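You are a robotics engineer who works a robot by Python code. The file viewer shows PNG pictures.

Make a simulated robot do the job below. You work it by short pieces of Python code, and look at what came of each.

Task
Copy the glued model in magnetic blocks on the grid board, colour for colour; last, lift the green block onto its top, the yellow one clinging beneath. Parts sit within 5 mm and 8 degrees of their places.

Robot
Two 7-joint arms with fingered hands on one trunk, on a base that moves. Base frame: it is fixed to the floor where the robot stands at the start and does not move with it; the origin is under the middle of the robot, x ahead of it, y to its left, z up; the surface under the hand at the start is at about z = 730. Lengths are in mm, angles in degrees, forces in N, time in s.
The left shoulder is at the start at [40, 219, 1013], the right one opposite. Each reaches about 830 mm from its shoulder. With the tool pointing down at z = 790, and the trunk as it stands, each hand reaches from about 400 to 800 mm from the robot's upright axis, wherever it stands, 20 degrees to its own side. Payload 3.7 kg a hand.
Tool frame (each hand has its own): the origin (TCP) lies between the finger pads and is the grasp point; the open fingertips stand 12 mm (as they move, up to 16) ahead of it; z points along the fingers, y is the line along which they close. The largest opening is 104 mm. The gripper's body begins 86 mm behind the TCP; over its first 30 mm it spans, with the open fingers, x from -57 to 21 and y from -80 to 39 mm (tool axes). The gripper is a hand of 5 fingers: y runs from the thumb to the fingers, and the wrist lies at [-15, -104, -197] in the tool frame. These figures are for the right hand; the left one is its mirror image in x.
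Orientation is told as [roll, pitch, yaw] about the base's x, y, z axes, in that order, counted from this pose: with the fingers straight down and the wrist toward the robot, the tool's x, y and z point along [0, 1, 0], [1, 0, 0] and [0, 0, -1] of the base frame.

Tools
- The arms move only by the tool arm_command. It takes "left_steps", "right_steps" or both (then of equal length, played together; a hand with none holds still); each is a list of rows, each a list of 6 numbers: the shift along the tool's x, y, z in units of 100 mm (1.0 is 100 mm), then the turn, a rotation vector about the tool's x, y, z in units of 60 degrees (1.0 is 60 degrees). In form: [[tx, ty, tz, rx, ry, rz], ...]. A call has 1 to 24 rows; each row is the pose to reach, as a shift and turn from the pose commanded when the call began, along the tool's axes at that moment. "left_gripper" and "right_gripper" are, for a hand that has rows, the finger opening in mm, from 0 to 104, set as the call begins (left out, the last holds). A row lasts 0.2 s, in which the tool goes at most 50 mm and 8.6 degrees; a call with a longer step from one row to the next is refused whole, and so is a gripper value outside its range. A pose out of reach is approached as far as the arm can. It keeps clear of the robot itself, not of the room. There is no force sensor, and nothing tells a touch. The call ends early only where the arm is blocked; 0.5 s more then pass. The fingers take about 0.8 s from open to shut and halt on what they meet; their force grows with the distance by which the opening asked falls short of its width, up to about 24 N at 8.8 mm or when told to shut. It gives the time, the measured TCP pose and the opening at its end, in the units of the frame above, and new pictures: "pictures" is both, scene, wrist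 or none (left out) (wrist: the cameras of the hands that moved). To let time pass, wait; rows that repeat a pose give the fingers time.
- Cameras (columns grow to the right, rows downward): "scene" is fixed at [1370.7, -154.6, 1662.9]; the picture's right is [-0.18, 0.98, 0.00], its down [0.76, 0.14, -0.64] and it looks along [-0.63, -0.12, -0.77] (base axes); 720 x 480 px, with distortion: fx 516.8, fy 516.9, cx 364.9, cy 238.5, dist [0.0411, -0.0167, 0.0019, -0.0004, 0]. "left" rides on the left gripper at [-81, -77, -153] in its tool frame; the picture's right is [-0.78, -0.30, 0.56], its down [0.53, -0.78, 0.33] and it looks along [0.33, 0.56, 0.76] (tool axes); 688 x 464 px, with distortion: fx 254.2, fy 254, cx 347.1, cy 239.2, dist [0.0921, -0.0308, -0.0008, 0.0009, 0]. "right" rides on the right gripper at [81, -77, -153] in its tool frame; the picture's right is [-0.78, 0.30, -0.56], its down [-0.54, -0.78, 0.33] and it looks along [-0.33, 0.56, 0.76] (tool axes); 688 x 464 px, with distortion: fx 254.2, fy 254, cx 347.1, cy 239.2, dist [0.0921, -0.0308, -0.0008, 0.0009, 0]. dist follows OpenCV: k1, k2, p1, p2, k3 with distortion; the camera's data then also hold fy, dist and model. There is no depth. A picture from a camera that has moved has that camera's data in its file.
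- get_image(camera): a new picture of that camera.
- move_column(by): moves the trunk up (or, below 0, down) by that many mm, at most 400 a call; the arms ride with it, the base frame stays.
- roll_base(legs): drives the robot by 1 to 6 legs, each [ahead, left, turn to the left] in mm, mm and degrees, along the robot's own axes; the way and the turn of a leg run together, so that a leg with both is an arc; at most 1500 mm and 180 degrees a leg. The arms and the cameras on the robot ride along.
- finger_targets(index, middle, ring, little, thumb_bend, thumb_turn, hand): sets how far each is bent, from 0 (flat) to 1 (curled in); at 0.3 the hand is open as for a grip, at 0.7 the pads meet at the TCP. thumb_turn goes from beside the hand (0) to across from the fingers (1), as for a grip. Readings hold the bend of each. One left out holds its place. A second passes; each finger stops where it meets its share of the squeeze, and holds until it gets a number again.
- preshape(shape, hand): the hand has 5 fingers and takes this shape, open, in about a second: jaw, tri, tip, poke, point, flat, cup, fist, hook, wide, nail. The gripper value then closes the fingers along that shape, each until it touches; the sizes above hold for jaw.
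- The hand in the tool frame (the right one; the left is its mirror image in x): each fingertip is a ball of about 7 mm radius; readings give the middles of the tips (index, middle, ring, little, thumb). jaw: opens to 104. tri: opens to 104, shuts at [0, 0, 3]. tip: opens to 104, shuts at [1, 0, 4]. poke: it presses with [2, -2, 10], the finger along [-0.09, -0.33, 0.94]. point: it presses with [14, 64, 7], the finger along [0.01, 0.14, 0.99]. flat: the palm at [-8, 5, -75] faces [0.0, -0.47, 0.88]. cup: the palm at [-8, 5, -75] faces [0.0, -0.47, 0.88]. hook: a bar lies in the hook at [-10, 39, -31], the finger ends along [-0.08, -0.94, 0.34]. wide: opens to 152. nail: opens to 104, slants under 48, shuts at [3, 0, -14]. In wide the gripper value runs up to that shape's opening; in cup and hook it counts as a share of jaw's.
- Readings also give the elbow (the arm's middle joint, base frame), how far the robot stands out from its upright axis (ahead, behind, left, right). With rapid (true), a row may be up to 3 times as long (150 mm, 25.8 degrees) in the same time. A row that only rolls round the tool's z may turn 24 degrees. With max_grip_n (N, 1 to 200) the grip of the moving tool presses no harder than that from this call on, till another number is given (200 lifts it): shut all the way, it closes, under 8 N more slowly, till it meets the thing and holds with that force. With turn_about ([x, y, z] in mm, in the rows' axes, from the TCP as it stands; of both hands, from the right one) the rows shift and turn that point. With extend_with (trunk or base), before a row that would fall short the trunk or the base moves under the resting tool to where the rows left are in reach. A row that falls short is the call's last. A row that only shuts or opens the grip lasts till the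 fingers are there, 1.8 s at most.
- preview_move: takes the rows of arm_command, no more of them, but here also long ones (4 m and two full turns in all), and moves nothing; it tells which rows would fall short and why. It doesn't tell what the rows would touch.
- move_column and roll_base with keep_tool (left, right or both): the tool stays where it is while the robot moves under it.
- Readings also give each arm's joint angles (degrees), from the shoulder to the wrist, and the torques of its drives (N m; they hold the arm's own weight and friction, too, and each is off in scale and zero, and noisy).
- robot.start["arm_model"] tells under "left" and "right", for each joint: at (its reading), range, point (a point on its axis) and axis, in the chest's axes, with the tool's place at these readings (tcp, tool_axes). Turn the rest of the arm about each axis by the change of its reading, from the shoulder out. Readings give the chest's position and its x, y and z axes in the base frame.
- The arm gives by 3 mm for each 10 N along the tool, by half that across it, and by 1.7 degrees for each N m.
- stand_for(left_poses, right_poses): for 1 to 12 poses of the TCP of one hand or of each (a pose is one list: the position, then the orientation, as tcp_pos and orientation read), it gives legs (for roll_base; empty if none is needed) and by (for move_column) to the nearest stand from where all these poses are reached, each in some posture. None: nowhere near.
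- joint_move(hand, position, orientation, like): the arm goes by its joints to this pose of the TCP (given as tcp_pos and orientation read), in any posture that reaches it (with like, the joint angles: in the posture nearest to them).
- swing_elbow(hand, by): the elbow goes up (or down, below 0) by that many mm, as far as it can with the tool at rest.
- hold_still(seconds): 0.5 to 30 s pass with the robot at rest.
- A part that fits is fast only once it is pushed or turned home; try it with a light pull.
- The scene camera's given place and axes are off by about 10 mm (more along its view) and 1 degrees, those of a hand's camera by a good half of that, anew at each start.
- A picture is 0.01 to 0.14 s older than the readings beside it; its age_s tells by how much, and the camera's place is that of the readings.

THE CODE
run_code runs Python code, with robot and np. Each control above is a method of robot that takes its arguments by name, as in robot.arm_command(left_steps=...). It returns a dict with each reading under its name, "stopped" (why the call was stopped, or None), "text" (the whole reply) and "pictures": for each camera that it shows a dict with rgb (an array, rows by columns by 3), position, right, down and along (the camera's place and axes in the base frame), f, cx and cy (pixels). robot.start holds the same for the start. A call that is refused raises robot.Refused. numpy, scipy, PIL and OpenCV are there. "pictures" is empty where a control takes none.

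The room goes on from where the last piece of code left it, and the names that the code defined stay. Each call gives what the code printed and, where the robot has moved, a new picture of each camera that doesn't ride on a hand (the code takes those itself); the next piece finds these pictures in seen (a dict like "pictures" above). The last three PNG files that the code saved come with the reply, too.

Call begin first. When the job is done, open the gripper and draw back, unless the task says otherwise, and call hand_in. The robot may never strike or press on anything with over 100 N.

Request:
begin()

```text
The code runs in /workdir/runs/start0.
time_s: 0.0
left_tcp_pos: [482.3, -89.6, 1002.0]
left_orientation: [0.0, 0.0, 0.0]
left_gripper_width: 103.8
left_shape: jaw
left_bend: [0.3, 0.3, 0.3, 0.3, 0.3, 0.97]
left_fingertips: [[-6.0, 58.3, 3.8], [11.0, 59.4, 3.8], [27.8, 59.1, 0.4], [42.8, 57.0, -18.7], [0.7, -59.6, 2.9]]
left_joint angles: [121.2, 2.5, -92.8, 82.8, -95.3, 86.2, -99.3]
left_joint torques: [11.97, 1.64, 6.36, -3.43, -0.89, -0.33, -0.3]
left_elbow: [308.9, 213.1, 1178.8]
right_tcp_pos: [305.0, -393.6, 993.5]
right_orientation: [0.2, 0.0, 0.1]
right_gripper_width: 103.5
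right_shape: jaw
right_bend: [0.3, 0.3, 0.3, 0.3, 0.3, 0.97]
right_fingertips: [[5.7, 58.0, 2.7], [-11.8, 58.9, 4.3], [-27.9, 59.4, -0.2], [-42.7, 56.9, -18.8], [0.3, -59.5, 2.0]]
right_joint angles: [44.6, 130.2, -24.3, 127.9, 117.4, -57.1, 18.0]
right_joint torques: [0.66, 6.96, 4.83, -3.95, -0.19, 0.78, -0.03]
right_elbow: [-84.7, -467.6, 1167.9]
trunk travel left (down, up): [-250.0, 221.0]
robot x, y, heading: [3.0, 0.7, -0.1]
stands out: [559.0, 420.0, 276.0, 543.0]
chest position: [-0.3, -2.7, 1011.9]
chest axes: [[1.0, 0.0, -0.0001], [0.0, 1.0, 0.0021], [0.0001, -0.0021, 1.0]]
at 0 s; pictures: scene
```

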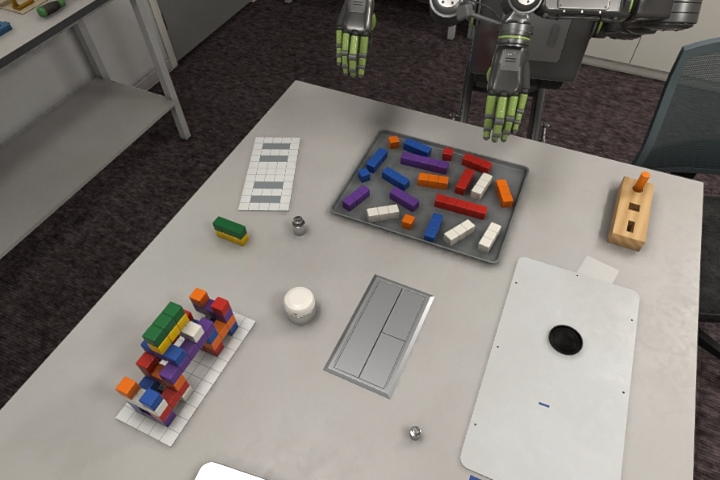

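```python
import numpy as np, cv2, time
from PIL import Image
print(robot.start.keys())
print(robot.start['text'][:3000] if 'text' in robot.start else '')
r=robot.get_image(camera='scene')
p=r['pictures']['scene']
print({k:v for k,v in p.items() if k!='rgb'})
im=Image.fromarray(p['rgb'])
im.crop((100,270,280,460)).resize((1080,1140),Image.LANCZOS).save('a.png')
im.crop((200,110,540,280)).resize((1530,765),Image.LANCZOS).save('b.png')
l=robot.get_image(camera='left')['pictures']['left'];rr=robot.get_image(camera='right')['pictures']['right']
Image.fromarray(np.vstack([l['rgb'],rr['rgb']])).save('c.png')
print(robot.start['arm_model'])
```

```text
dict_keys(['stopped', 'text', 'time_s', 'left_tcp_pos', 'left_orientation', 'left_gripper_width', 'left_shape', 'left_bend', 'left_fingertips', 'left_joint angles', 'left_joint torques', 'left_elbow', 'right_tcp_pos', 'right_orientation', 'right_gripper_width', 'right_shape', 'right_bend', 'right_fingertips', 'right_joint angles', 'right_joint torques', 'right_elbow', 'trunk travel left (down, up)', 'robot x, y, heading', 'stands out', 'chest position', 'chest axes', 'pictures', 'arm_model'])
time_s: 0.0
left_tcp_pos: [482.3, -89.6, 1002.0]
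left_orientation: [0.0, 0.0, 0.0]
left_gripper_width: 103.8
left_shape: jaw
left_bend: [0.3, 0.3, 0.3, 0.3, 0.3, 0.97]
left_fingertips: [[-6.0, 58.3, 3.8], [11.0, 59.4, 3.8], [27.8, 59.1, 0.4], [42.8, 57.0, -18.7], [0.7, -59.6, 2.9]]
left_joint angles: [121.2, 2.5, -92.8, 82.8, -95.3, 86.2, -99.3]
left_joint torques: [11.97, 1.64, 6.36, -3.43, -0.89, -0.33, -0.3]
left_elbow: [308.9, 213.1, 1178.8]
right_tcp_pos: [305.0, -393.6, 993.5]
right_orientation: [0.2, 0.0, 0.1]
right_gripper_width: 103.5
right_shape: jaw
right_bend: [0.3, 0.3, 0.3, 0.3, 0.3, 0.97]
right_fingertips: [[5.7, 58.0, 2.7], [-11.8, 58.9, 4.3], [-27.9, 59.4, -0.2], [-42.7, 56.9, -18.8], [0.3, -59.5, 2.0]]
right_joint angles: [44.6, 130.2, -24.3, 127.9, 117.4, -57.1, 18.0]
right_joint torques: [0.66, 6.96, 4.83, -3.95, -0.19, 0.78, -0.03]
right_elbow: [-84.7, -467.6, 1167.9]
trunk travel left (down, up): [-250.0, 221.0]
robot x, y, heading: [3.0, 0.7, -0.1]
stands out: [559.0, 420.0, 276.0, 543.0]
chest position: [-0.3, -2.7, 1011.9]
chest axes: [[1.0, 0.0, -0.0001], [0.0, 1.0, 0.0021], [0.0001, -0.0021, 1.0]]
{'position': array([1370.7, -154.6, 1662.9]), 'right': array([-0.1807,  0.9835,  0.    ]), 'down': array([ 0.7583,  0.1393, -0.6369]), 'along': array([-0.6264, -0.1151, -0.771 ]), 'f': 516.8, 'cx': 364.9, 'cy': 238.5, 'fy': 516.9, 'dist': array([ 0.0411, -0.0167,  0.0019, -0.0004,  0.    ]), 'model': 'radial', 'age_s': 0.083}
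{'left': {'at': [121.23, 2.48, -92.8, 82.83, -95.34, 86.22, -99.31], 'range': [[-66.0, 170.0], [-23.0, 147.0], [-147.0, 147.0], [2.0, 144.0], [-164.0, 164.0], [-115.0, 115.0], [-172.0, 172.0]], 'point': [[39.9, 152.7, 0.3], [39.9, 221.3, 0.1], [121.2, 225.5, 49.4], [312.1, 215.3, 164.1], [344.7, 126.5, 178.9], [378.2, -69.6, 188.3], [411.3, -69.7, 144.4]], 'axis': [[0.0, -1.0, 0.0021], [-0.5185, 0.0018, 0.8551], [-0.8543, -0.0443, -0.5179], [0.5161, 0.047, -0.8552], [-0.1684, 0.9846, -0.0476], [0.7881, 0.1635, 0.5934], [-0.6019, 0.0026, 0.7986]], 'slides': [False, False, False, False, False, False, False], 'tcp': [482.7, -85.2, -8.9], 'tool_axes': [[0.0001, 1.0, -0.0031], [1.0, -0.0001, 0.0001], [0.0001, -0.0031, -1.0]]}, 'right': {'at': [44.61, 130.18, -24.3, 127.92, 117.42, -57.07, 18.04], 'range': [[-66.0, 170.0], [-23.0, 147.0], [-147.0, 147.0], [2.0, 144.0], [-164.0, 164.0], [-115.0, 115.0], [-172.0, 172.0]], 'point': [[39.9, -148.5, 0.9], [39.9, -217.0, 1.0], [-3.2, -289.6, 44.9], [-86.5, -464.3, 155.6], [7.5, -455.3, 172.3], [199.5, -403.5, 181.3], [232.6, -403.6, 137.4]], 'axis': [[0.0, -1.0, 0.0021], [-0.7119, -0.0015, -0.7023], [-0.4532, -0.763, 0.4609], [-0.1961, 0.5897, 0.7834], [0.9645, 0.2601, 0.0456], [0.2473, -0.9502, 0.1894], [0.6021, -0.0024, -0.7984]], 'slides': [False, False, False, False, False, False, False], 'tcp': [304.0, -389.1, -15.9], 'tool_axes': [[0.0, 1.0, -0.0031], [1.0, 0.0, 0.0003], [0.0003, -0.0031, -1.0]]}}
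at 0 s; pictures: a.png, b.png, c.png
```

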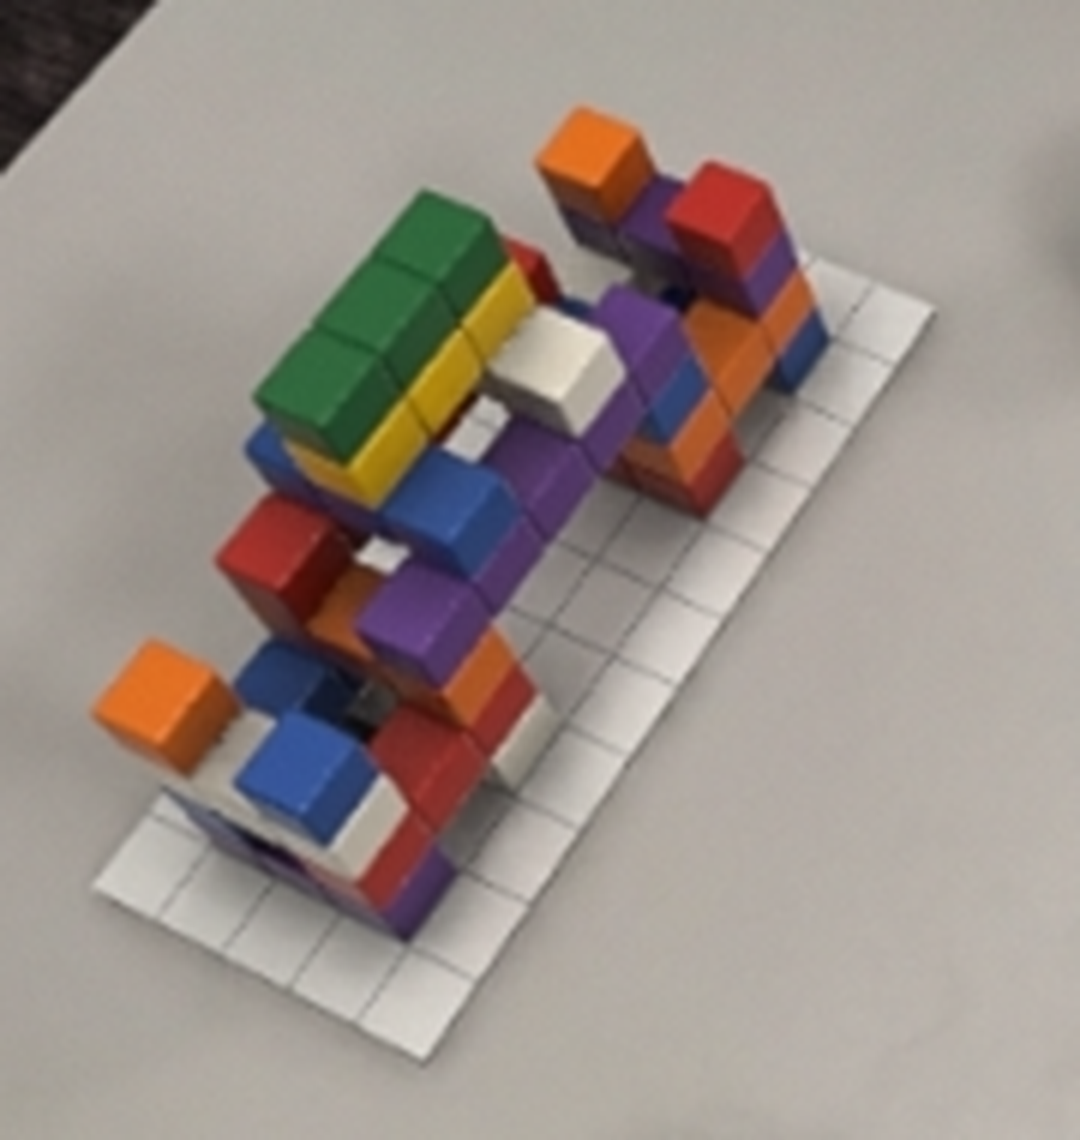

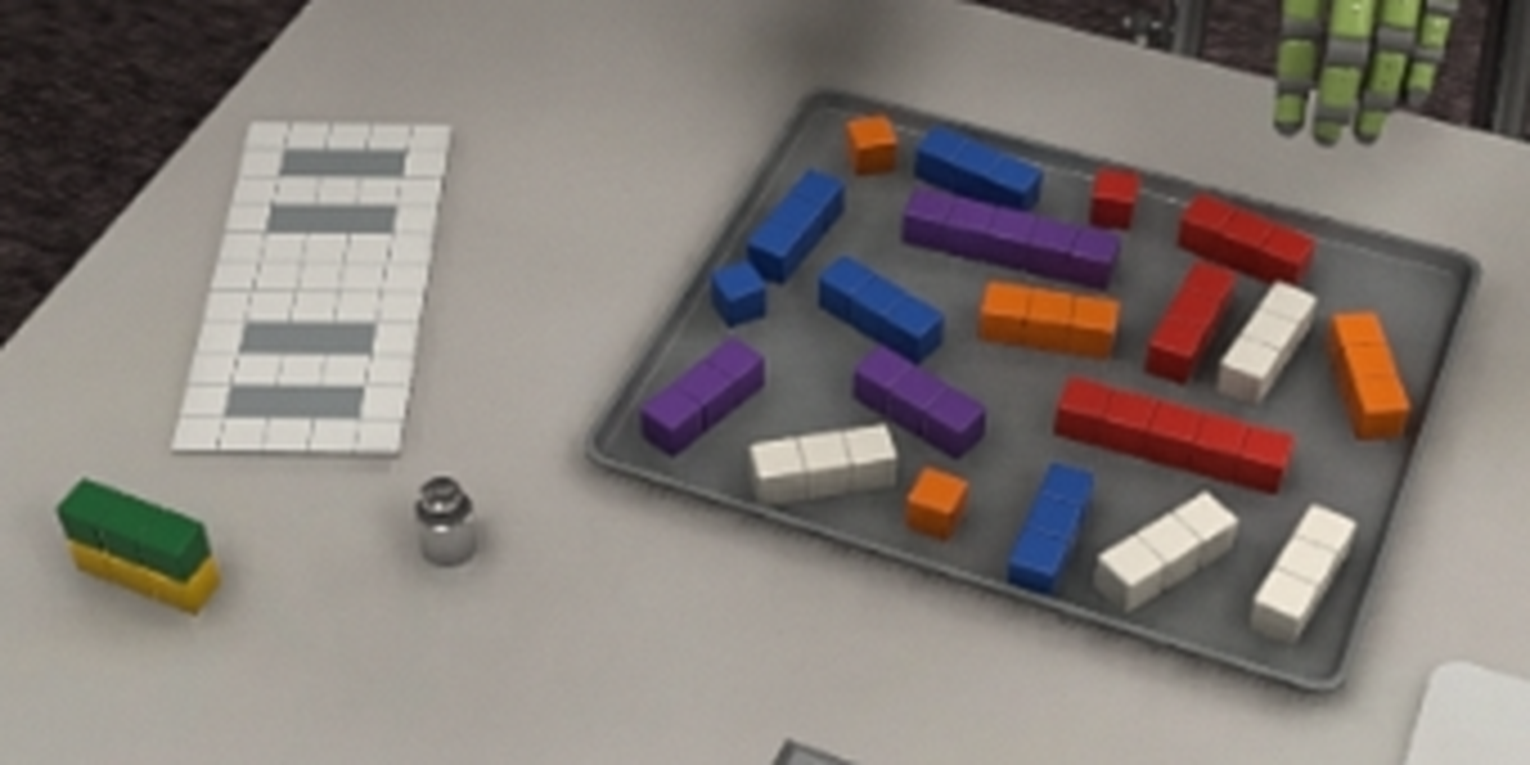

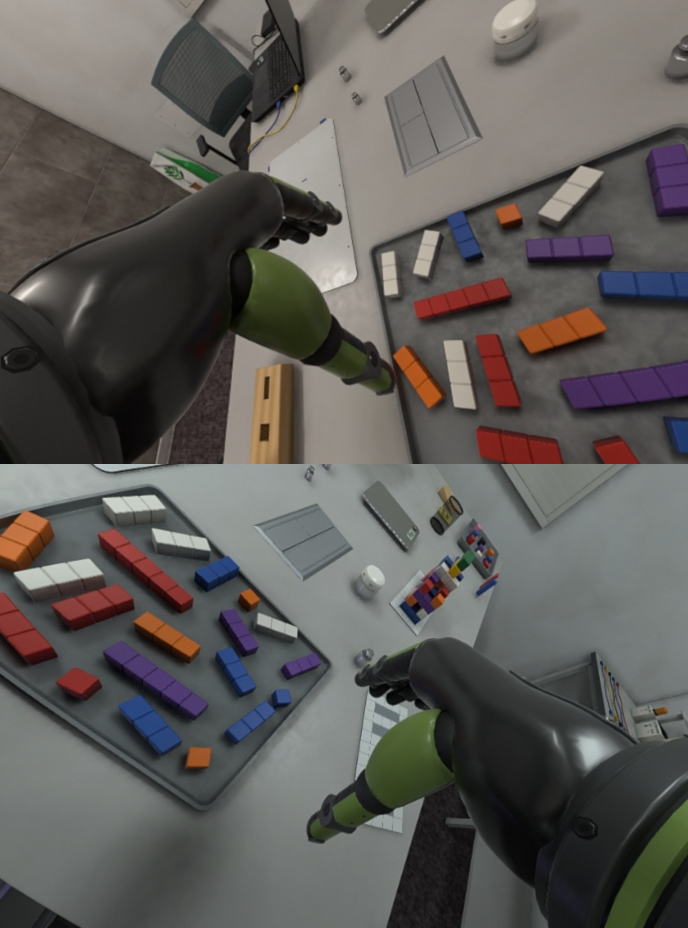

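```python
from scipy.spatial.transform import Rotation as Rot
from PIL import ImageDraw
def K(p): return np.array([[p['f'],0,p['cx']],[0,p.get('fy',p['f']),p['cy']],[0,0,1.]])
def camR(p):
    R=np.array([p['right'],p['down'],p['along']]).T
    u,s,vt=np.linalg.svd(R); return u@vt
def rays(p,uv):
    uv=np.array(uv,float).reshape(-1,1,2)
    n=cv2.undistortPointsIter(uv,K(p),np.array(p['dist'],float),None,None,(3,50,1e-9)).reshape(-1,2)
    d=np.c_[n,np.ones(len(n))]@camR(p).T
    return d/np.linalg.norm(d,axis=1)[:,None]
def onz(p,uv,z):
    d=rays(p,uv);o=np.array(p['position'])
    return o+d*((z-o[2])/d[:,2])[:,None]
def proj(p,X):
    X=np.array(X,float).reshape(-1,3)
    c=(X-np.array(p['position']))@camR(p)
    x=c[:,0]/c[:,2];y=c[:,1]/c[:,2];k1,k2,p1,p2,k3=p['dist'];r2=x*x+y*y
    f=1+k1*r2+k2*r2**2+k3*r2**3
    xd=x*f+2*p1*x*y+p2*(r2+2*x*x);yd=y*f+p1*(r2+2*y*y)+2*p2*x*y
    return np.c_[p['f']*xd+p['cx'],p.get('fy',p['f'])*yd+p['cy']]
np.set_printoptions(precision=1,suppress=True,linewidth=160)
S0=p
def b2(u,v): return (200+u/4.5-0.5,110+v/4.5-0.5)
def a2(u,v): return (100+u/6-0.5,270+v/6-0.5)
c=onz(S0,[b2(250,122),b2(453,126),b2(400,453),b2(172,450)],732);print('board',c,np.linalg.norm(c-np.roll(c,1,0),axis=1))
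c=onz(S0,[a2(90,886),a2(425,1062),a2(937,310)],732);print('model',c,np.linalg.norm(c-np.roll(c,1,0),axis=1))
print('tray',onz(S0,[b2(815,90),b2(1480,260),b2(1340,690),b2(585,455)],740))
print('green',onz(S0,[b2(60,510),b2(85,480),b2(205,520),b2(180,555)],780))
print('weight',onz(S0,[b2(447,545)],730))
print('table',onz(S0,[(296,81),(703,181),(0,410),(695,479)],730))
print('white',onz(S0,[(300,310),(415,435)],730))
```

```text
board [[ 307.7 -660.6  732. ]
 [ 288.4 -536.5  732. ]
 [ 559.7 -493.8  732. ]
 [ 579.9 -615.9  732. ]] [275.9 125.6 274.7 123.7]
model [[1104.9 -661.3  732. ]
 [1135.8 -541.4  732. ]
 [ 871.7 -474.8  732. ]] [298.6 123.8 272.4]
tray [[ 223.2 -320.6  740. ]
 [ 307.1   82.7  740. ]
 [ 636.5    9.9  740. ]
 [ 550.1 -392.6  740. ]]
green [[ 670.1 -633.5  780. ]
 [ 648.5 -628.4  780. ]
 [ 663.4 -559.9  780. ]
 [ 687.6 -564.5  780. ]]
weight [[ 617.1 -452.2  730. ]]
table [[  25.1 -620.   730. ]
 [ 269.6  517.2  730. ]
 [1126.8 -870.9  730. ]
 [1023.8  341.9  730. ]]
white [[ 828.5 -392.6  730. ]
 [1040.6 -124.9  730. ]]
at 0 s; pictures: none, as the robot has not moved
```

```python
from scipy.optimize import least_squares
R0=np.array([[0,1,0],[1,0,0],[0,0,-1.]]).T
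def o2R(o): return Rot.from_euler('xyz',o,degrees=True).as_matrix()@R0
def R2o(R): return Rot.from_matrix(R@R0.T).as_euler('xyz',degrees=True)
AM=robot.start['arm_model']
ST=dict(robot.start)
def rod(a,t):
    a=np.array(a,float);a/=np.linalg.norm(a);Kk=np.array([[0,-a[2],a[1]],[a[2],0,-a[0]],[-a[1],a[0],0]])
    return np.eye(3)+np.sin(t)*Kk+(1-np.cos(t))*Kk@Kk
def fk(h,q,st=None,pts=False):
    st=st or ST
    m=AM[h];R=np.eye(3);t=np.zeros(3);P=[]
    for i in range(7):
        p=np.array(m['point'][i]);P.append(R@p+t)
        Ri=rod(m['axis'][i],np.radians(q[i]-m['at'][i]))
        t=R@(p-Ri@p)+t;R=R@Ri
    C=np.array(st['chest axes']).T;c=np.array(st['chest position'])
    pos=C@(R@np.array(m['tcp'])+t)+c;Rt=C@R@np.array(m['tool_axes']).T
    if pts: return pos,Rt,np.array(P)@C.T+c
    return pos,Rt
def ik(h,pos,R,q0,st=None,w=0.02):
    rg=np.array(AM[h]['range']);lo=rg[:,0]+3;hi=rg[:,1]-3
    q0=np.clip(q0,lo+.1,hi-.1)
    def f(q):
        p,Rr=fk(h,q,st)
        return np.r_[p-pos,Rot.from_matrix(Rr@R.T).as_rotvec()*200,(q-q0)*w]
    s=least_squares(f,q0,bounds=(lo,hi),max_nfev=60)
    return s.x,np.linalg.norm(s.fun[:6])
print(fk('right',ST['right_joint angles'],pts=True))
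print(onz(S0,[(186,138),(105,80)],0))
def rel(h,pos,R,st=None):
    st=st or ST
    p0=np.array(st[h+'_tcp_pos']);Rc=o2R(st[h+'_orientation'])
    return list(Rc.T@(np.array(pos)-p0)/100)+list(np.degrees(Rot.from_matrix(Rc.T@R).as_rotvec())/60)
for P in [(434,-577,800),(330,-590,760),(540,-560,760),(280,-280,760),(540,-320,760),(580,-30,760),(380,20,760)]:
    out=[]
    for yaw in range(-150,181,30):
        s=robot.stand_for(right_poses=[list(P)+[0,0,yaw]])
        out.append('%d:%s'%(yaw,'ok' if (s.get('legs')==[] and abs(s.get('by') or 0)<1) else ('by%d'%s['by'] if s.get('legs')==[] else '-')))
    print(P,out)
print(s)
```

```text
(array([ 303.6, -392.1,  995.2]), array([[ 0.,  1., -0.],
       [ 1., -0., -0.],
       [-0., -0., -1.]]), array([[  39.6, -151.2, 1012.5],
       [  39.6, -219.7, 1012.4],
       [  -3.5, -292.4, 1056.2],
       [ -86.8, -467.3, 1166.6],
       [   7.2, -458.3, 1183.3],
       [ 199.2, -406.7, 1192.4],
       [ 232.3, -406.7, 1148.5]]))
[[ -455.  -1388.6     0. ]
 [ -837.9 -2016.1     0. ]]
(434, -577, 800) ['-150:-', '-120:-', '-90:ok', '-60:ok', '-30:ok', '0:ok', '30:-', '60:-', '90:-', '120:-', '150:-', '180:-']
(330, -590, 760) ['-150:ok', '-120:ok', '-90:ok', '-60:ok', '-30:ok', '0:ok', '30:ok', '60:-', '90:-', '120:-', '150:-', '180:-']
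(540, -560, 760) ['-150:-', '-120:-', '-90:-', '-60:-', '-30:-', '0:-', '30:-', '60:-', '90:-', '120:-', '150:-', '180:-']
(280, -280, 760) ['-150:ok', '-120:ok', '-90:ok', '-60:by100', '-30:by200', '0:-', '30:by100', '60:ok', '90:ok', '120:ok', '150:ok', '180:ok']
(540, -320, 760) ['-150:-', '-120:-', '-90:ok', '-60:ok', '-30:ok', '0:ok', '30:ok', '60:-', '90:-', '120:-', '150:-', '180:-']
(580, -30, 760) ['-150:-', '-120:-', '-90:-', '-60:-', '-30:-', '0:ok', '30:ok', '60:-', '90:-', '120:-', '150:-', '180:-']
(380, 20, 760) ['-150:-', '-120:-', '-90:ok', '-60:ok', '-30:ok', '0:ok', '30:ok', '60:ok', '90:ok', '120:ok', '150:ok', '180:-']
{'stopped': None, 'text': 'legs: [[0.0, 75.0, 0.0]]\nby: 0.0', 'legs': [[0.0, 75.0, 0.0]], 'by': 0.0, 'pictures': {}}
at 0 s; pictures: scene
```

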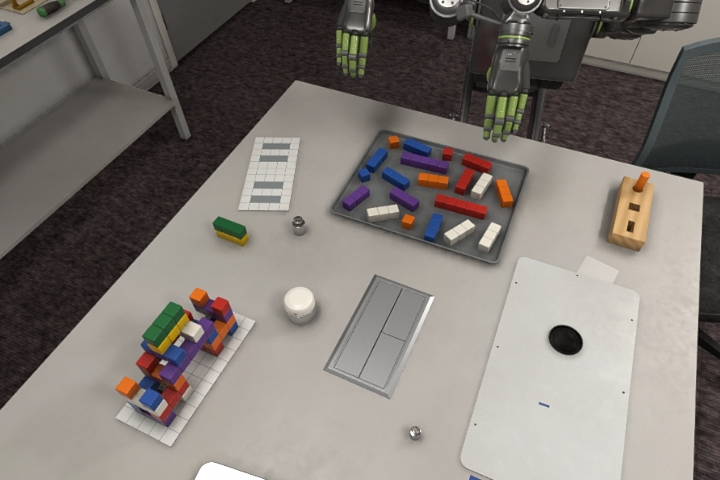

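```python
for P,yaw in [((540,-560,760),0),((540,-560,760),-60),((434,-577,800),30),((580,-30,760),60)]:
    print(P,yaw,robot.stand_for(right_poses=[list(P)+[0,0,yaw]])['text'].replace('\n',' '))
    print(ik('right',np.array(P),o2R([0,0,yaw]),np.array(ST['right_joint angles'])))
    print(robot.preview_move(right_steps=[rel('right',P,o2R([0,0,yaw]))])['text'])
```

```text
(540, -560, 760) 0 legs: [[75.0, 0.0, 0.0]] by: 0.0
(array([ 53.6,  69.3, -46.8,  65.5,  81.7, -56.1, -10.6]), np.float64(0.02551135012702824))
every row is in reach
right fingertips at the last pose, as now bent (base frame): [[597.0, -554.0, 759.0], [598.0, -571.0, 758.0], [598.0, -588.0, 763.0], [596.0, -603.0, 782.0], [480.0, -560.0, 760.0]]
(540, -560, 760) -60 legs: [[75.0, 0.0, 0.0]] by: 0.0
(array([ 58.4,  62.6, -52.5,  75. ,  40. , -80.3,  68.7]), np.float64(0.023287025171335386))
every row is in reach
right fingertips at the last pose, as now bent (base frame): [[573.0, -607.0, 760.0], [559.0, -616.0, 759.0], [544.0, -625.0, 763.0], [530.0, -631.0, 782.0], [509.0, -509.0, 760.0]]
(434, -577, 800) 30 legs: [[75.0, 0.0, 0.0]] by: 0.0
(array([ 37.1,  84.4, -33.4,  69.2, 113.2, -67.8, -52.9]), np.float64(0.02803958440646169))
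every row is in reach
right fingertips at the last pose, as now bent (base frame): [[480.0, -542.0, 799.0], [490.0, -557.0, 798.0], [498.0, -571.0, 802.0], [504.0, -585.0, 821.0], [382.0, -606.0, 800.0]]
(580, -30, 760) 60 legs: [[75.0, 0.0, 0.0]] by: 0.0
(array([ 70.8,  22.5, -67.6,  73.7,  78.1, -62.7, -15.6]), np.float64(0.023888877299639517))
every row is in reach
right fingertips at the last pose, as now bent (base frame): [[604.0, 23.0, 757.0], [619.0, 16.0, 756.0], [634.0, 7.0, 760.0], [646.0, -2.0, 779.0], [550.0, -81.0, 759.0]]
at 0 s; pictures: scene
```

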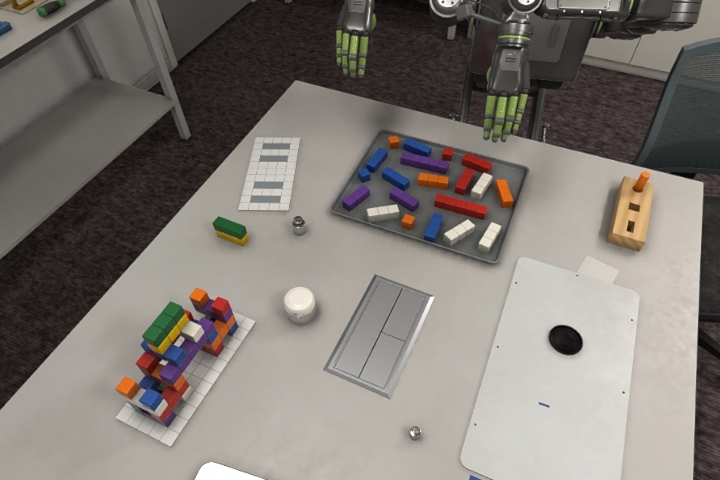

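```python
import pickle,os
def upd(r):
    for k,v in r.items():
        if k not in('pictures','text'): ST[k]=v
    if r.get('stopped'): print('STOPPED:',r['stopped'])
    return r
def cur(h='right'): return np.array(ST[h+'_tcp_pos'],float),o2R(ST[h+'_orientation'])
def show(h='right'):
    print(h,'t=%.1f'%ST['time_s'],ST[h+'_tcp_pos'],ST[h+'_orientation'],'w',ST[h+'_gripper_width'],'q',ST[h+'_joint angles'],'el',ST[h+'_elbow'],'chest',ST['chest position'])
class Halt(Exception): pass
def path(h,wps,v=35,w=7):
    p0,Ra=cur(h);out=[]
    for (p1,R1) in wps:
        p1=np.array(p1,float);rv=Rot.from_matrix(R1@Ra.T).as_rotvec()
        n=max(1,int(np.ceil(max(np.linalg.norm(p1-p0)/v,np.degrees(np.linalg.norm(rv))/w))))
        for i in range(1,n+1):
            out.append((p0+(p1-p0)*i/n,Rot.from_rotvec(rv*i/n).as_matrix()@Ra))
        p0,Ra=p1,R1
    return out
def play(h,poses,grip=None,force=None,strict=True):
    r=None
    while poses:
        ch,poses=poses[:24],poses[24:]
        kw={h+'_steps':[rel(h,p,R) for p,R in ch]}
        if grip is not None: kw[h+'_gripper']=float(grip);grip=None
        if force is not None: kw['max_grip_n']=force
        r=upd(robot.arm_command(**kw))
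        e=np.linalg.norm(cur(h)[0]-ch[-1][0])
        if r['stopped'] or e>6:
            print('ERR',e,r['text'][:600])
            if strict: raise Halt()
            return r
    return r
def go(pos=None,o=None,h='right',v=35,w=7,grip=None,force=None,strict=True):
    p0,Ra=cur(h)
    R=Ra if o is None else (o if np.shape(o)==(3,3) else o2R(o))
    return play(h,path(h,[(p0 if pos is None else pos,R)],v,w),grip,force,strict)
PICS={}
def snap(name=None,cam='right'):
    p=robot.get_image(camera=cam)['pictures'][cam];p=dict(p);p['st']=dict(ST);p['cam']=cam
    if name: PICS[name]=p
    return p
def save(p,fn='a.png',box=None,s=2):
    im=Image.fromarray(p['rgb'] if isinstance(p,dict) else p)
    if box: im=im.crop(box)
    im.resize((int(im.width*s),int(im.height*s)),Image.BICUBIC).save(fn)
t0=time.time()
print(robot.preview_move(left_steps=[rel('left',(480,260,1040),o2R([0,0,0]))])['text'])
r=go((480,260,1040),[0,0,0],h='left');show('left');show();print(time.time()-t0)
print(r['text'])
```

```text
every row is in reach
left fingertips at the last pose, as now bent (base frame): [[538.0, 255.0, 1038.0], [539.0, 272.0, 1037.0], [540.0, 289.0, 1041.0], [538.0, 304.0, 1060.0], [421.0, 261.0, 1039.0]]
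left t=2.7 [481.1, 261.9, 1042.0] [-0.1, 0.0, -0.1] w 103.8 q [124.0, 57.1, -90.1, 103.4, -92.1, 87.8, -133.7] el [199.3, 475.1, 1118.2] chest [0.8, 0.2, 1012.0]
right t=2.7 [303.7, -392.7, 993.6] [0.2, 0.0, 0.1] w 103.5 q [44.8, 130.1, -24.5, 127.7, 117.5, -57.2, 17.7] el [-87.9, -467.1, 1165.8] chest [0.8, 0.2, 1012.0]
3.53371524810791
time_s: 2.7
left_tcp_pos: [481.1, 261.9, 1042.0]
left_orientation: [-0.1, 0.0, -0.1]
left_gripper_width: 103.8
left_shape: jaw
left_bend: [0.3, 0.3, 0.3, 0.3, 0.3, 0.97]
left_fingertips: [[-6.0, 58.3, 3.8], [11.0, 59.4, 3.8], [27.8, 59.1, 0.4], [42.8, 57.0, -18.7], [0.7, -59.6, 2.9]]
left_joint angles: [124.0, 57.1, -90.1, 103.4, -92.1, 87.8, -133.7]
left_joint torques: [9.91, -5.69, 6.18, -1.81, -0.79, -0.55, -0.27]
left_elbow: [199.3, 475.1, 1118.2]
right_tcp_pos: [303.7, -392.7, 993.6]
right_orientation: [0.2, 0.0, 0.1]
right_gripper_width: 103.5
right_shape: jaw
right_bend: [0.3, 0.3, 0.3, 0.3, 0.3, 0.97]
right_fingertips: [[5.7, 58.0, 2.7], [-11.8, 58.9, 4.3], [-27.9, 59.4, -0.2], [-42.7, 56.9, -18.8], [0.3, -59.5, 2.0]]
right_joint angles: [44.8, 130.1, -24.5, 127.7, 117.5, -57.2, 17.7]
right_joint torques: [0.3, 7.38, 4.89, -4.03, -0.25, 0.78, -0.01]
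right_elbow: [-87.9, -467.1, 1165.8]
left joints allow a turn about the tool's z of: [30.0, -120.0]
trunk travel left (down, up): [-250.0, 221.0]
robot x, y, heading: [3.0, 0.7, -0.1]
stands out: [557.0, 420.0, 541.0, 541.0]
chest position: [0.8, 0.2, 1012.0]
chest axes: [[1.0, 0.0, 0.0004], [0.0, 1.0, 0.0], [-0.0004, 0.0, 1.0]]
at 3 s; pictures: scene
```

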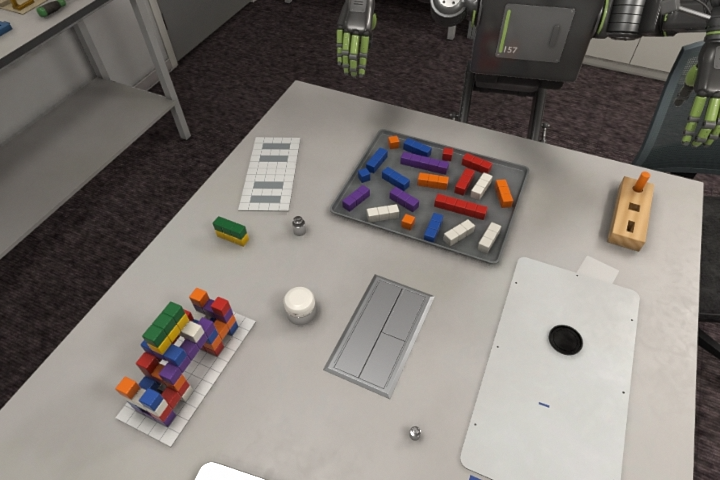

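```python
p=snap('r0')
pos,R=cur()
CAMt=R.T@(p['position']-pos);CAMR=R.T@camR(p);print(CAMt,CAMR*100)
def vcam(pos,R,base=p):
    d=dict(base);d['position']=np.array(pos)+R@CAMt;M=R@CAMR;d['right'],d['down'],d['along']=M.T;return d
for P,o in [((560,-700,930),(0,-25,0)),((600,-720,930),(0,-40,0)),((620,-720,900),(0,-30,10)),((450,-680,900),(0,0,-30)),((420,-680,900),(0,0,0))]:
    c=vcam(P,o2R(o));print(P,o,c['position'],proj(c,[(990,-570,800),(434,-577,730)]).ravel(),ik('right',np.array(P),o2R(o),np.array(ST['right_joint angles'])))
go((420,-680,920),(0,0,0));show();save(snap('b1'),'a.png')
```

```text
[  81.8  -75.6 -153.4] [[-77.5 -53.5 -33.7]
 [ 29.5 -77.8  55.5]
 [-55.9  33.1  76. ]]
(560, -700, 930) (0, -25, 0) [ 426.7 -618.2 1037.1] [268.3 148.4   9.1 488.8] (array([ 83.6,  63.4, -40.7,  23. ,  95.2, -61. , -54.1]), np.float64(0.16619766632917873))
(600, -720, 930) (0, -40, 0) [ 443.5 -638.2  999. ] [    223.4     191.4  295892.  -241038.4] (array([ 84.2,  57.6, -33. ,   7.8, 109.8, -52.8, -77. ]), np.float64(10.964444790487029))
(620, -720, 900) (0, -30, 10) [ 465.8 -664.2  995.1] [  280.8   171.7 15864.4 -8785.1] (array([ 84.2,  55.2, -30. ,   7.6,  97.6, -55.6, -76.1]), np.float64(46.579233413933345))
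(450, -680, 900) (0, 0, -30) [ 425.4 -571.4 1053.4] [187.6 -90.2 160.2 343.8] (array([-15.4, 115.3,  -7. ,  66.4, 117.7, -43.3,   7.7]), np.float64(0.03309654367701682))
(420, -680, 900) (0, 0, 0) [ 344.4 -598.2 1053.4] [360.5  26.2 192.5 262.7] (array([ 59.2,  83.1, -32.4,  55.9,  90.4, -78.2, -30.9]), np.float64(0.05191887880407035))
right t=5.5 [419.6, -681.8, 920.8] [-0.2, 0.0, -0.2] w 103.7 q [55.9, 76.5, -11.8, 55.2, 75.1, -88.6, -31.2] el [118.6, -525.5, 984.6] chest [0.4, -1.1, 1012.3]
at 6 s; pictures: scene, a.png
```

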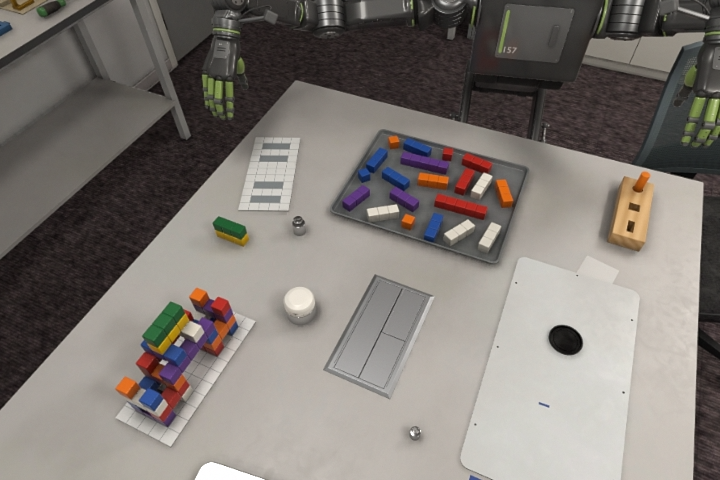

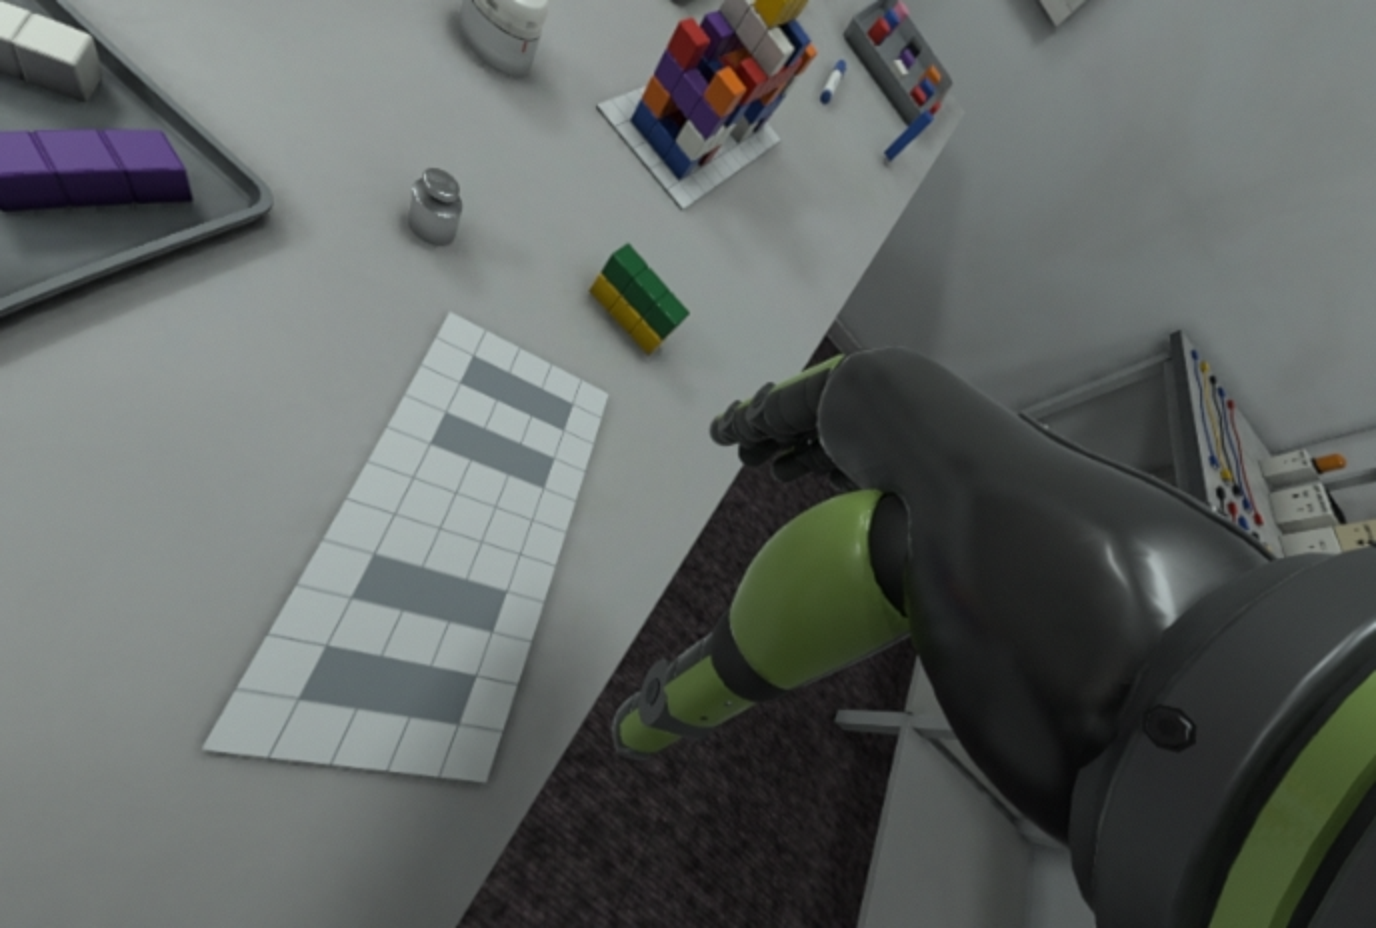

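```python
r=robot.get_image(camera='right');print(r.keys(),r['text'])
go((560,-700,930),(0,-25,0));show();p=snap('m1')
uv=proj(p,[(990,-570,800)])[0].astype(int);save(p,'a.png',(uv[0]-100,uv[1]-90,uv[0]+100,uv[1]+90),5)
pos,R=cur();print(R.T@(p['position']-pos))
go((540,-730,880),(0,-25,-15));show();p=snap('m2')
uv=proj(p,[(990,-570,800)])[0].astype(int);save(p,'b.png',(uv[0]-100,uv[1]-90,uv[0]+100,uv[1]+90),5)
pos,R=cur();print(R.T@(p['position']-pos))
```

```text
dict_keys(['stopped', 'text', 'taken', 'pictures']) taken
right t=7.8 [562.0, -698.8, 932.1] [-0.2, -24.8, 0.3] w 103.7 q [77.7, 59.1, -10.7, 26.1, 69.8, -66.9, -52.9] el [206.4, -490.5, 995.7] chest [0.1, -1.2, 1012.5]
[  81.2  -76.4 -152.2]
right t=8.8 [538.1, -728.2, 880.3] [0.1, -25.0, -15.1] w 103.7 q [47.4, 65.0, -2.5, 47.2, 70.5, -52.6, -29.5] el [152.1, -508.3, 937.3] chest [-0.2, -1.5, 1012.4]
[  80.4  -74.9 -152.9]
at 9 s; pictures: scene, a.png, b.png
```

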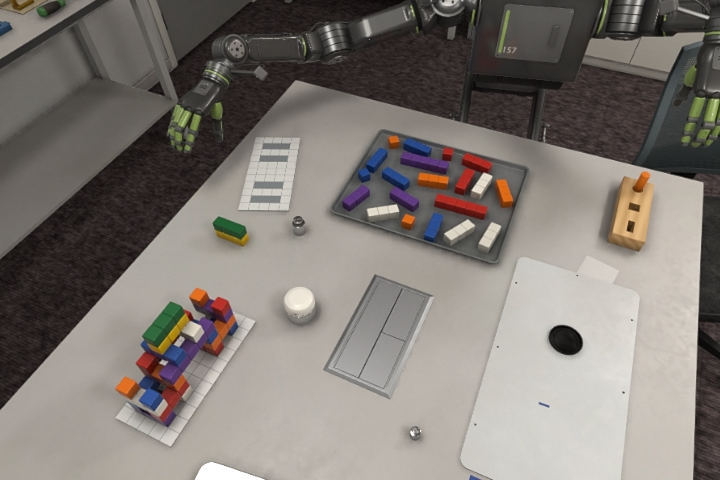

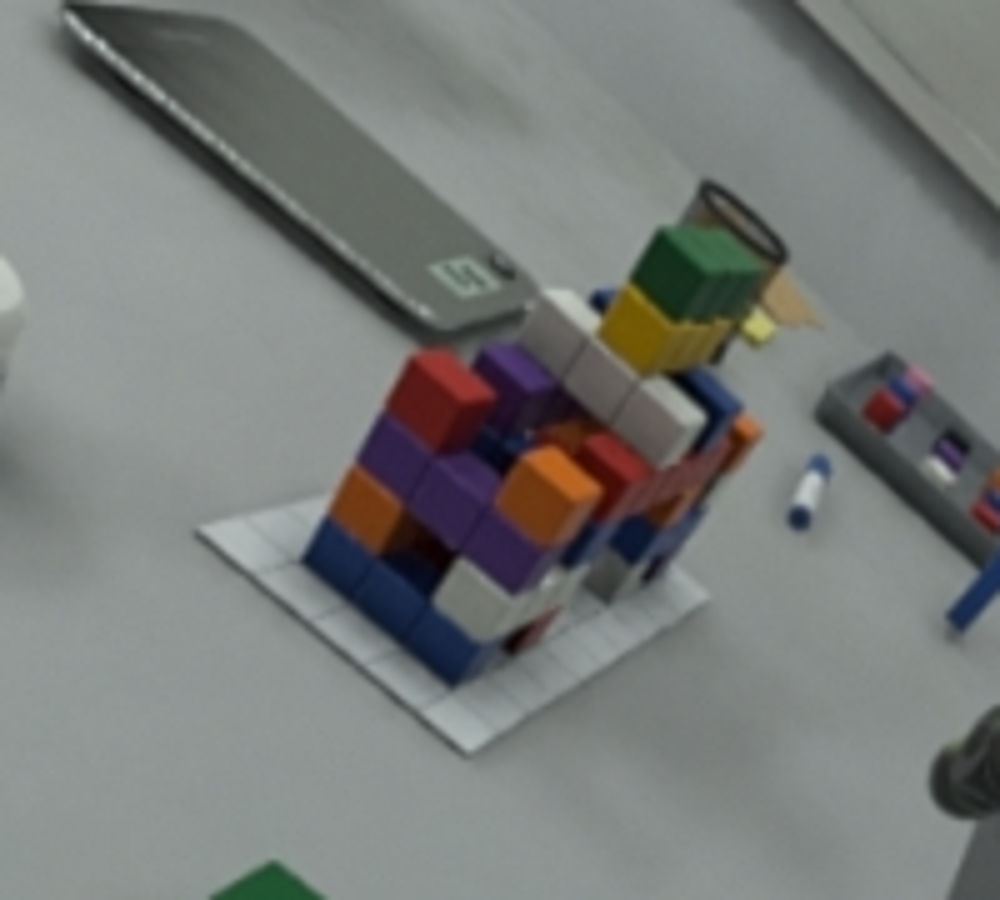

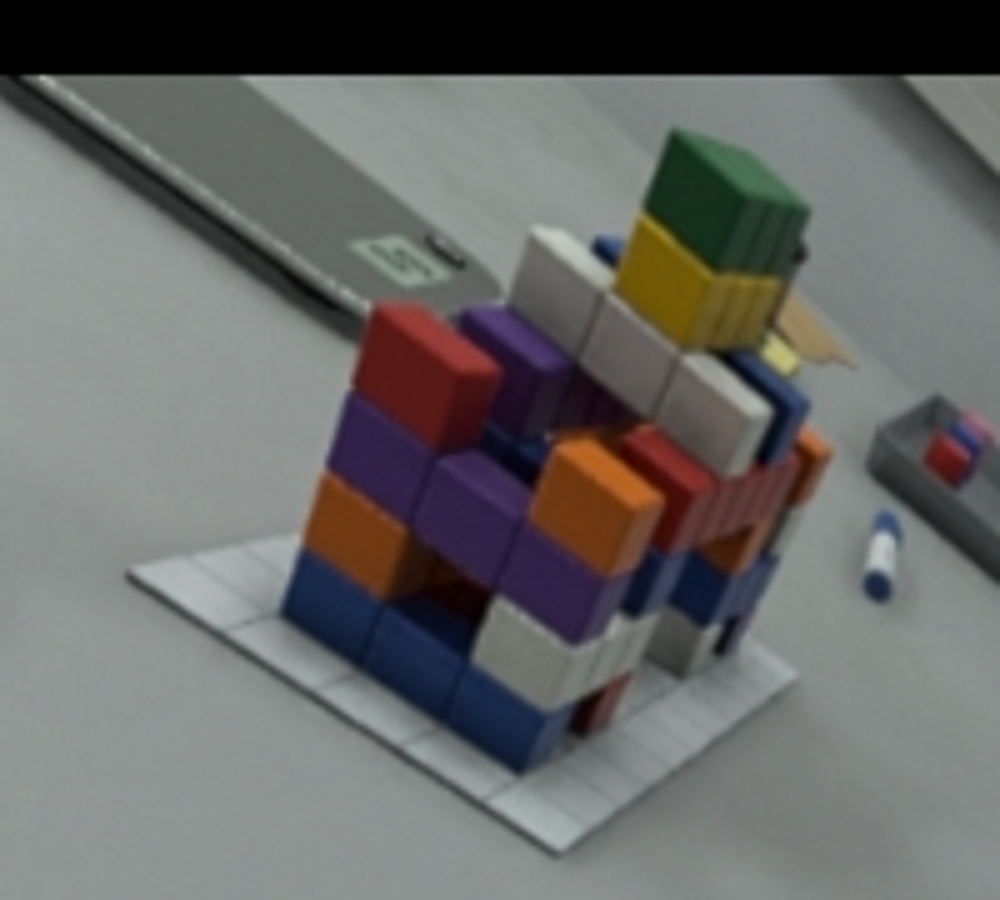

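```python
BC=np.array([434,-577,732.])
def aim(o,uv,dist,X=BC):
    # TCP so that X appears at pixel uv at distance dist
    R=o2R(o);c=vcam((0,0,0),R);d=rays(c,[uv])[0]
    return np.array(X)-d*dist-c['position']
views=[((0,0,0),(200,250),260),((0,0,-30),(200,230),280),((0,0,-60),(190,220),260),((0,0,-85),(200,230),270),((0,0,-85),(230,120),330),((10,10,-45),(180,250),330),((-15,15,-20),(170,280),280),((0,0,10),(190,200),260),((0,15,0),(250,130),300),((0,0,25),(170,250),340)]
q=np.array(ST['right_joint angles'])
for o,uv,d in views:
    P=aim(o,uv,d);print(o,P,ik('right',P,o2R(o),q))
```

```text
(0, 0, 0) [ 429.  -676.5  825.2] (array([ 26.6,  74.8,   2. ,  58.4,  81.5, -74.9, -32.1]), np.float64(0.013799322529604955))
(0, 0, -30) [ 356.2 -660.1  838. ] (array([ 42.5, 109.6, -55.8,  90.4,  92.3, -43.2,  20.3]), np.float64(0.02469032065817318))
(0, 0, -60) [ 320.3 -618.3  817. ] (array([ 45.7, 112.1, -59.9, 110. ,  63.3, -59.5,  76.1]), np.float64(0.03678862511214744))
(0, 0, -85) [ 322.7 -564.5  828.7] (array([ 36.9, 103. , -42.4, 116.5,  61.3, -90.4, 105.4]), np.float64(0.03391871195042022))
(0, 0, -85) [ 270.4 -450.2  817.9] (array([  34.3,  101.7,  -38.8,  140.8,   64.1, -103.3,  127.6]), np.float64(0.03654260496181729))
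(10, 10, -45) [ 335.9 -684.6  870.7] (array([ 44.5, 106.6, -49.1,  76.8, 100.8, -60.9,  24.1]), np.float64(0.023627226793402574))
(-15, 15, -20) [ 464.1 -663.   865. ] (array([ 64. ,  62.4, -23.8,  56.3,  42. , -92.7, -11.6]), np.float64(0.010127484935519022))
(0, 0, 10) [ 423.  -708.8  810. ] (array([ 52.6,  68.7,  -7.8,  34.3,  74.8, -82.9, -57.9]), np.float64(0.02065369263005572))
(0, 15, 0) [ 328.6 -704.8  826.3] (array([ 32.4,  93.1, -30.5,  56.6, 104. , -75. , -36.3]), np.float64(0.03098735272486198))
(0, 0, 25) [ 473.7 -699.5  902.8] (array([ 98.2,  58. , -21.5,   7.6,  51.2, -89.3, -76.8]), np.float64(23.05552129205992))
at 9 s; pictures: none, as the robot has not moved
```

```python
go((480,-690,900),(0,0,0))
ims=[]
for i,(o,uv,d) in enumerate(views[:9]):
    P=aim(o,uv,d);go(P,o);upd(robot.hold_still(seconds=0.5));p=snap('cal%d'%i);show()
    pos,R=cur();print('   ',R.T@(p['position']-pos),pos-P)
    ims.append(cv2.resize(p['rgb'],(516,348)))
Image.fromarray(np.vstack([np.hstack(ims[i:i+3]) for i in (0,3,6)])).save('a.png')
```

```text
right t=12.0 [429.2, -676.7, 825.8] [-0.1, -0.1, -0.2] w 103.7 q [23.8, 79.6, -4.9, 59.7, 90.2, -69.0, -31.0] el [81.5, -529.5, 972.4] chest [-0.7, -1.8, 1017.0]
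    [  82.7  -76.6 -153.3] [ 0.2 -0.2  0.6]
right t=14.7 [357.6, -659.1, 838.1] [-0.1, 0.1, -29.7] w 103.7 q [-18.2, 66.3, 49.6, 90.9, 58.6, -81.4, 9.2] el [17.1, -515.8, 905.8] chest [0.1, -1.5, 1019.2]
    [  80.4  -76.7 -151.9] [1.4 1.  0.1]
right t=16.7 [319.8, -618.6, 816.8] [-0.1, -0.1, -60.1] w 103.7 q [-22.2, 60.1, 48.4, 110.3, 38.5, -95.9, 47.3] el [-3.1, -500.1, 879.6] chest [0.1, -1.2, 1017.2]
    [  81.5  -74.7 -152. ] [-0.5 -0.3 -0.2]
right t=18.5 [322.7, -565.4, 828.8] [0.2, 0.0, -84.6] w 103.7 q [-18.6, 72.1, 34.0, 116.9, 40.9, -112.9, 86.7] el [28.6, -522.1, 930.5] chest [-0.1, -1.8, 1015.9]
    [  82.2  -75.4 -151.7] [ 0.  -0.9  0.1]
right t=20.9 [269.9, -448.8, 818.9] [-0.2, 0.3, -85.4] w 103.7 q [-58.5, 82.2, 59.3, 140.9, 57.2, -115.5, 121.4] el [24.0, -535.1, 1000.7] chest [0.1, -0.3, 1022.8]
    [  82.   -75.7 -153.1] [-0.5  1.4  1. ]
right t=24.2 [337.2, -685.0, 871.2] [9.9, 9.6, -45.0] w 103.8 q [-41.9, 77.4, 66.5, 77.9, 73.5, -82.2, 23.6] el [12.9, -533.0, 980.7] chest [0.7, -2.2, 1021.9]
    [  79.9  -75.8 -151.6] [ 1.3 -0.4  0.5]
right t=26.5 [465.4, -663.0, 864.2] [-14.7, 15.5, -19.8] w 103.8 q [-54.2, 112.0, 44.3, 56.7, 92.9, -65.9, -0.3] el [157.8, -508.5, 1090.2] chest [0.6, -1.0, 1024.1]
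    [  80.5  -77.  -153. ] [ 1.3 -0.  -0.8]
right t=28.4 [423.3, -709.6, 809.4] [-0.2, -0.1, 10.1] w 103.8 q [-67.3, 103.3, 46.4, 36.0, 143.9, -62.1, -65.0] el [123.9, -525.3, 1042.7] chest [0.3, -1.9, 1022.3]
    [  81.6  -76.3 -151.7] [ 0.3 -0.8 -0.6]
right t=29.8 [329.0, -704.3, 825.5] [0.1, 14.8, -0.1] w 103.8 q [-36.2, 86.7, 46.5, 58.2, 94.8, -78.8, -34.8] el [47.8, -535.9, 1011.5] chest [0.7, -1.9, 1022.0]
    [  81.5  -76.2 -152.2] [ 0.4  0.5 -0.8]
at 30 s; pictures: scene, a.png
```

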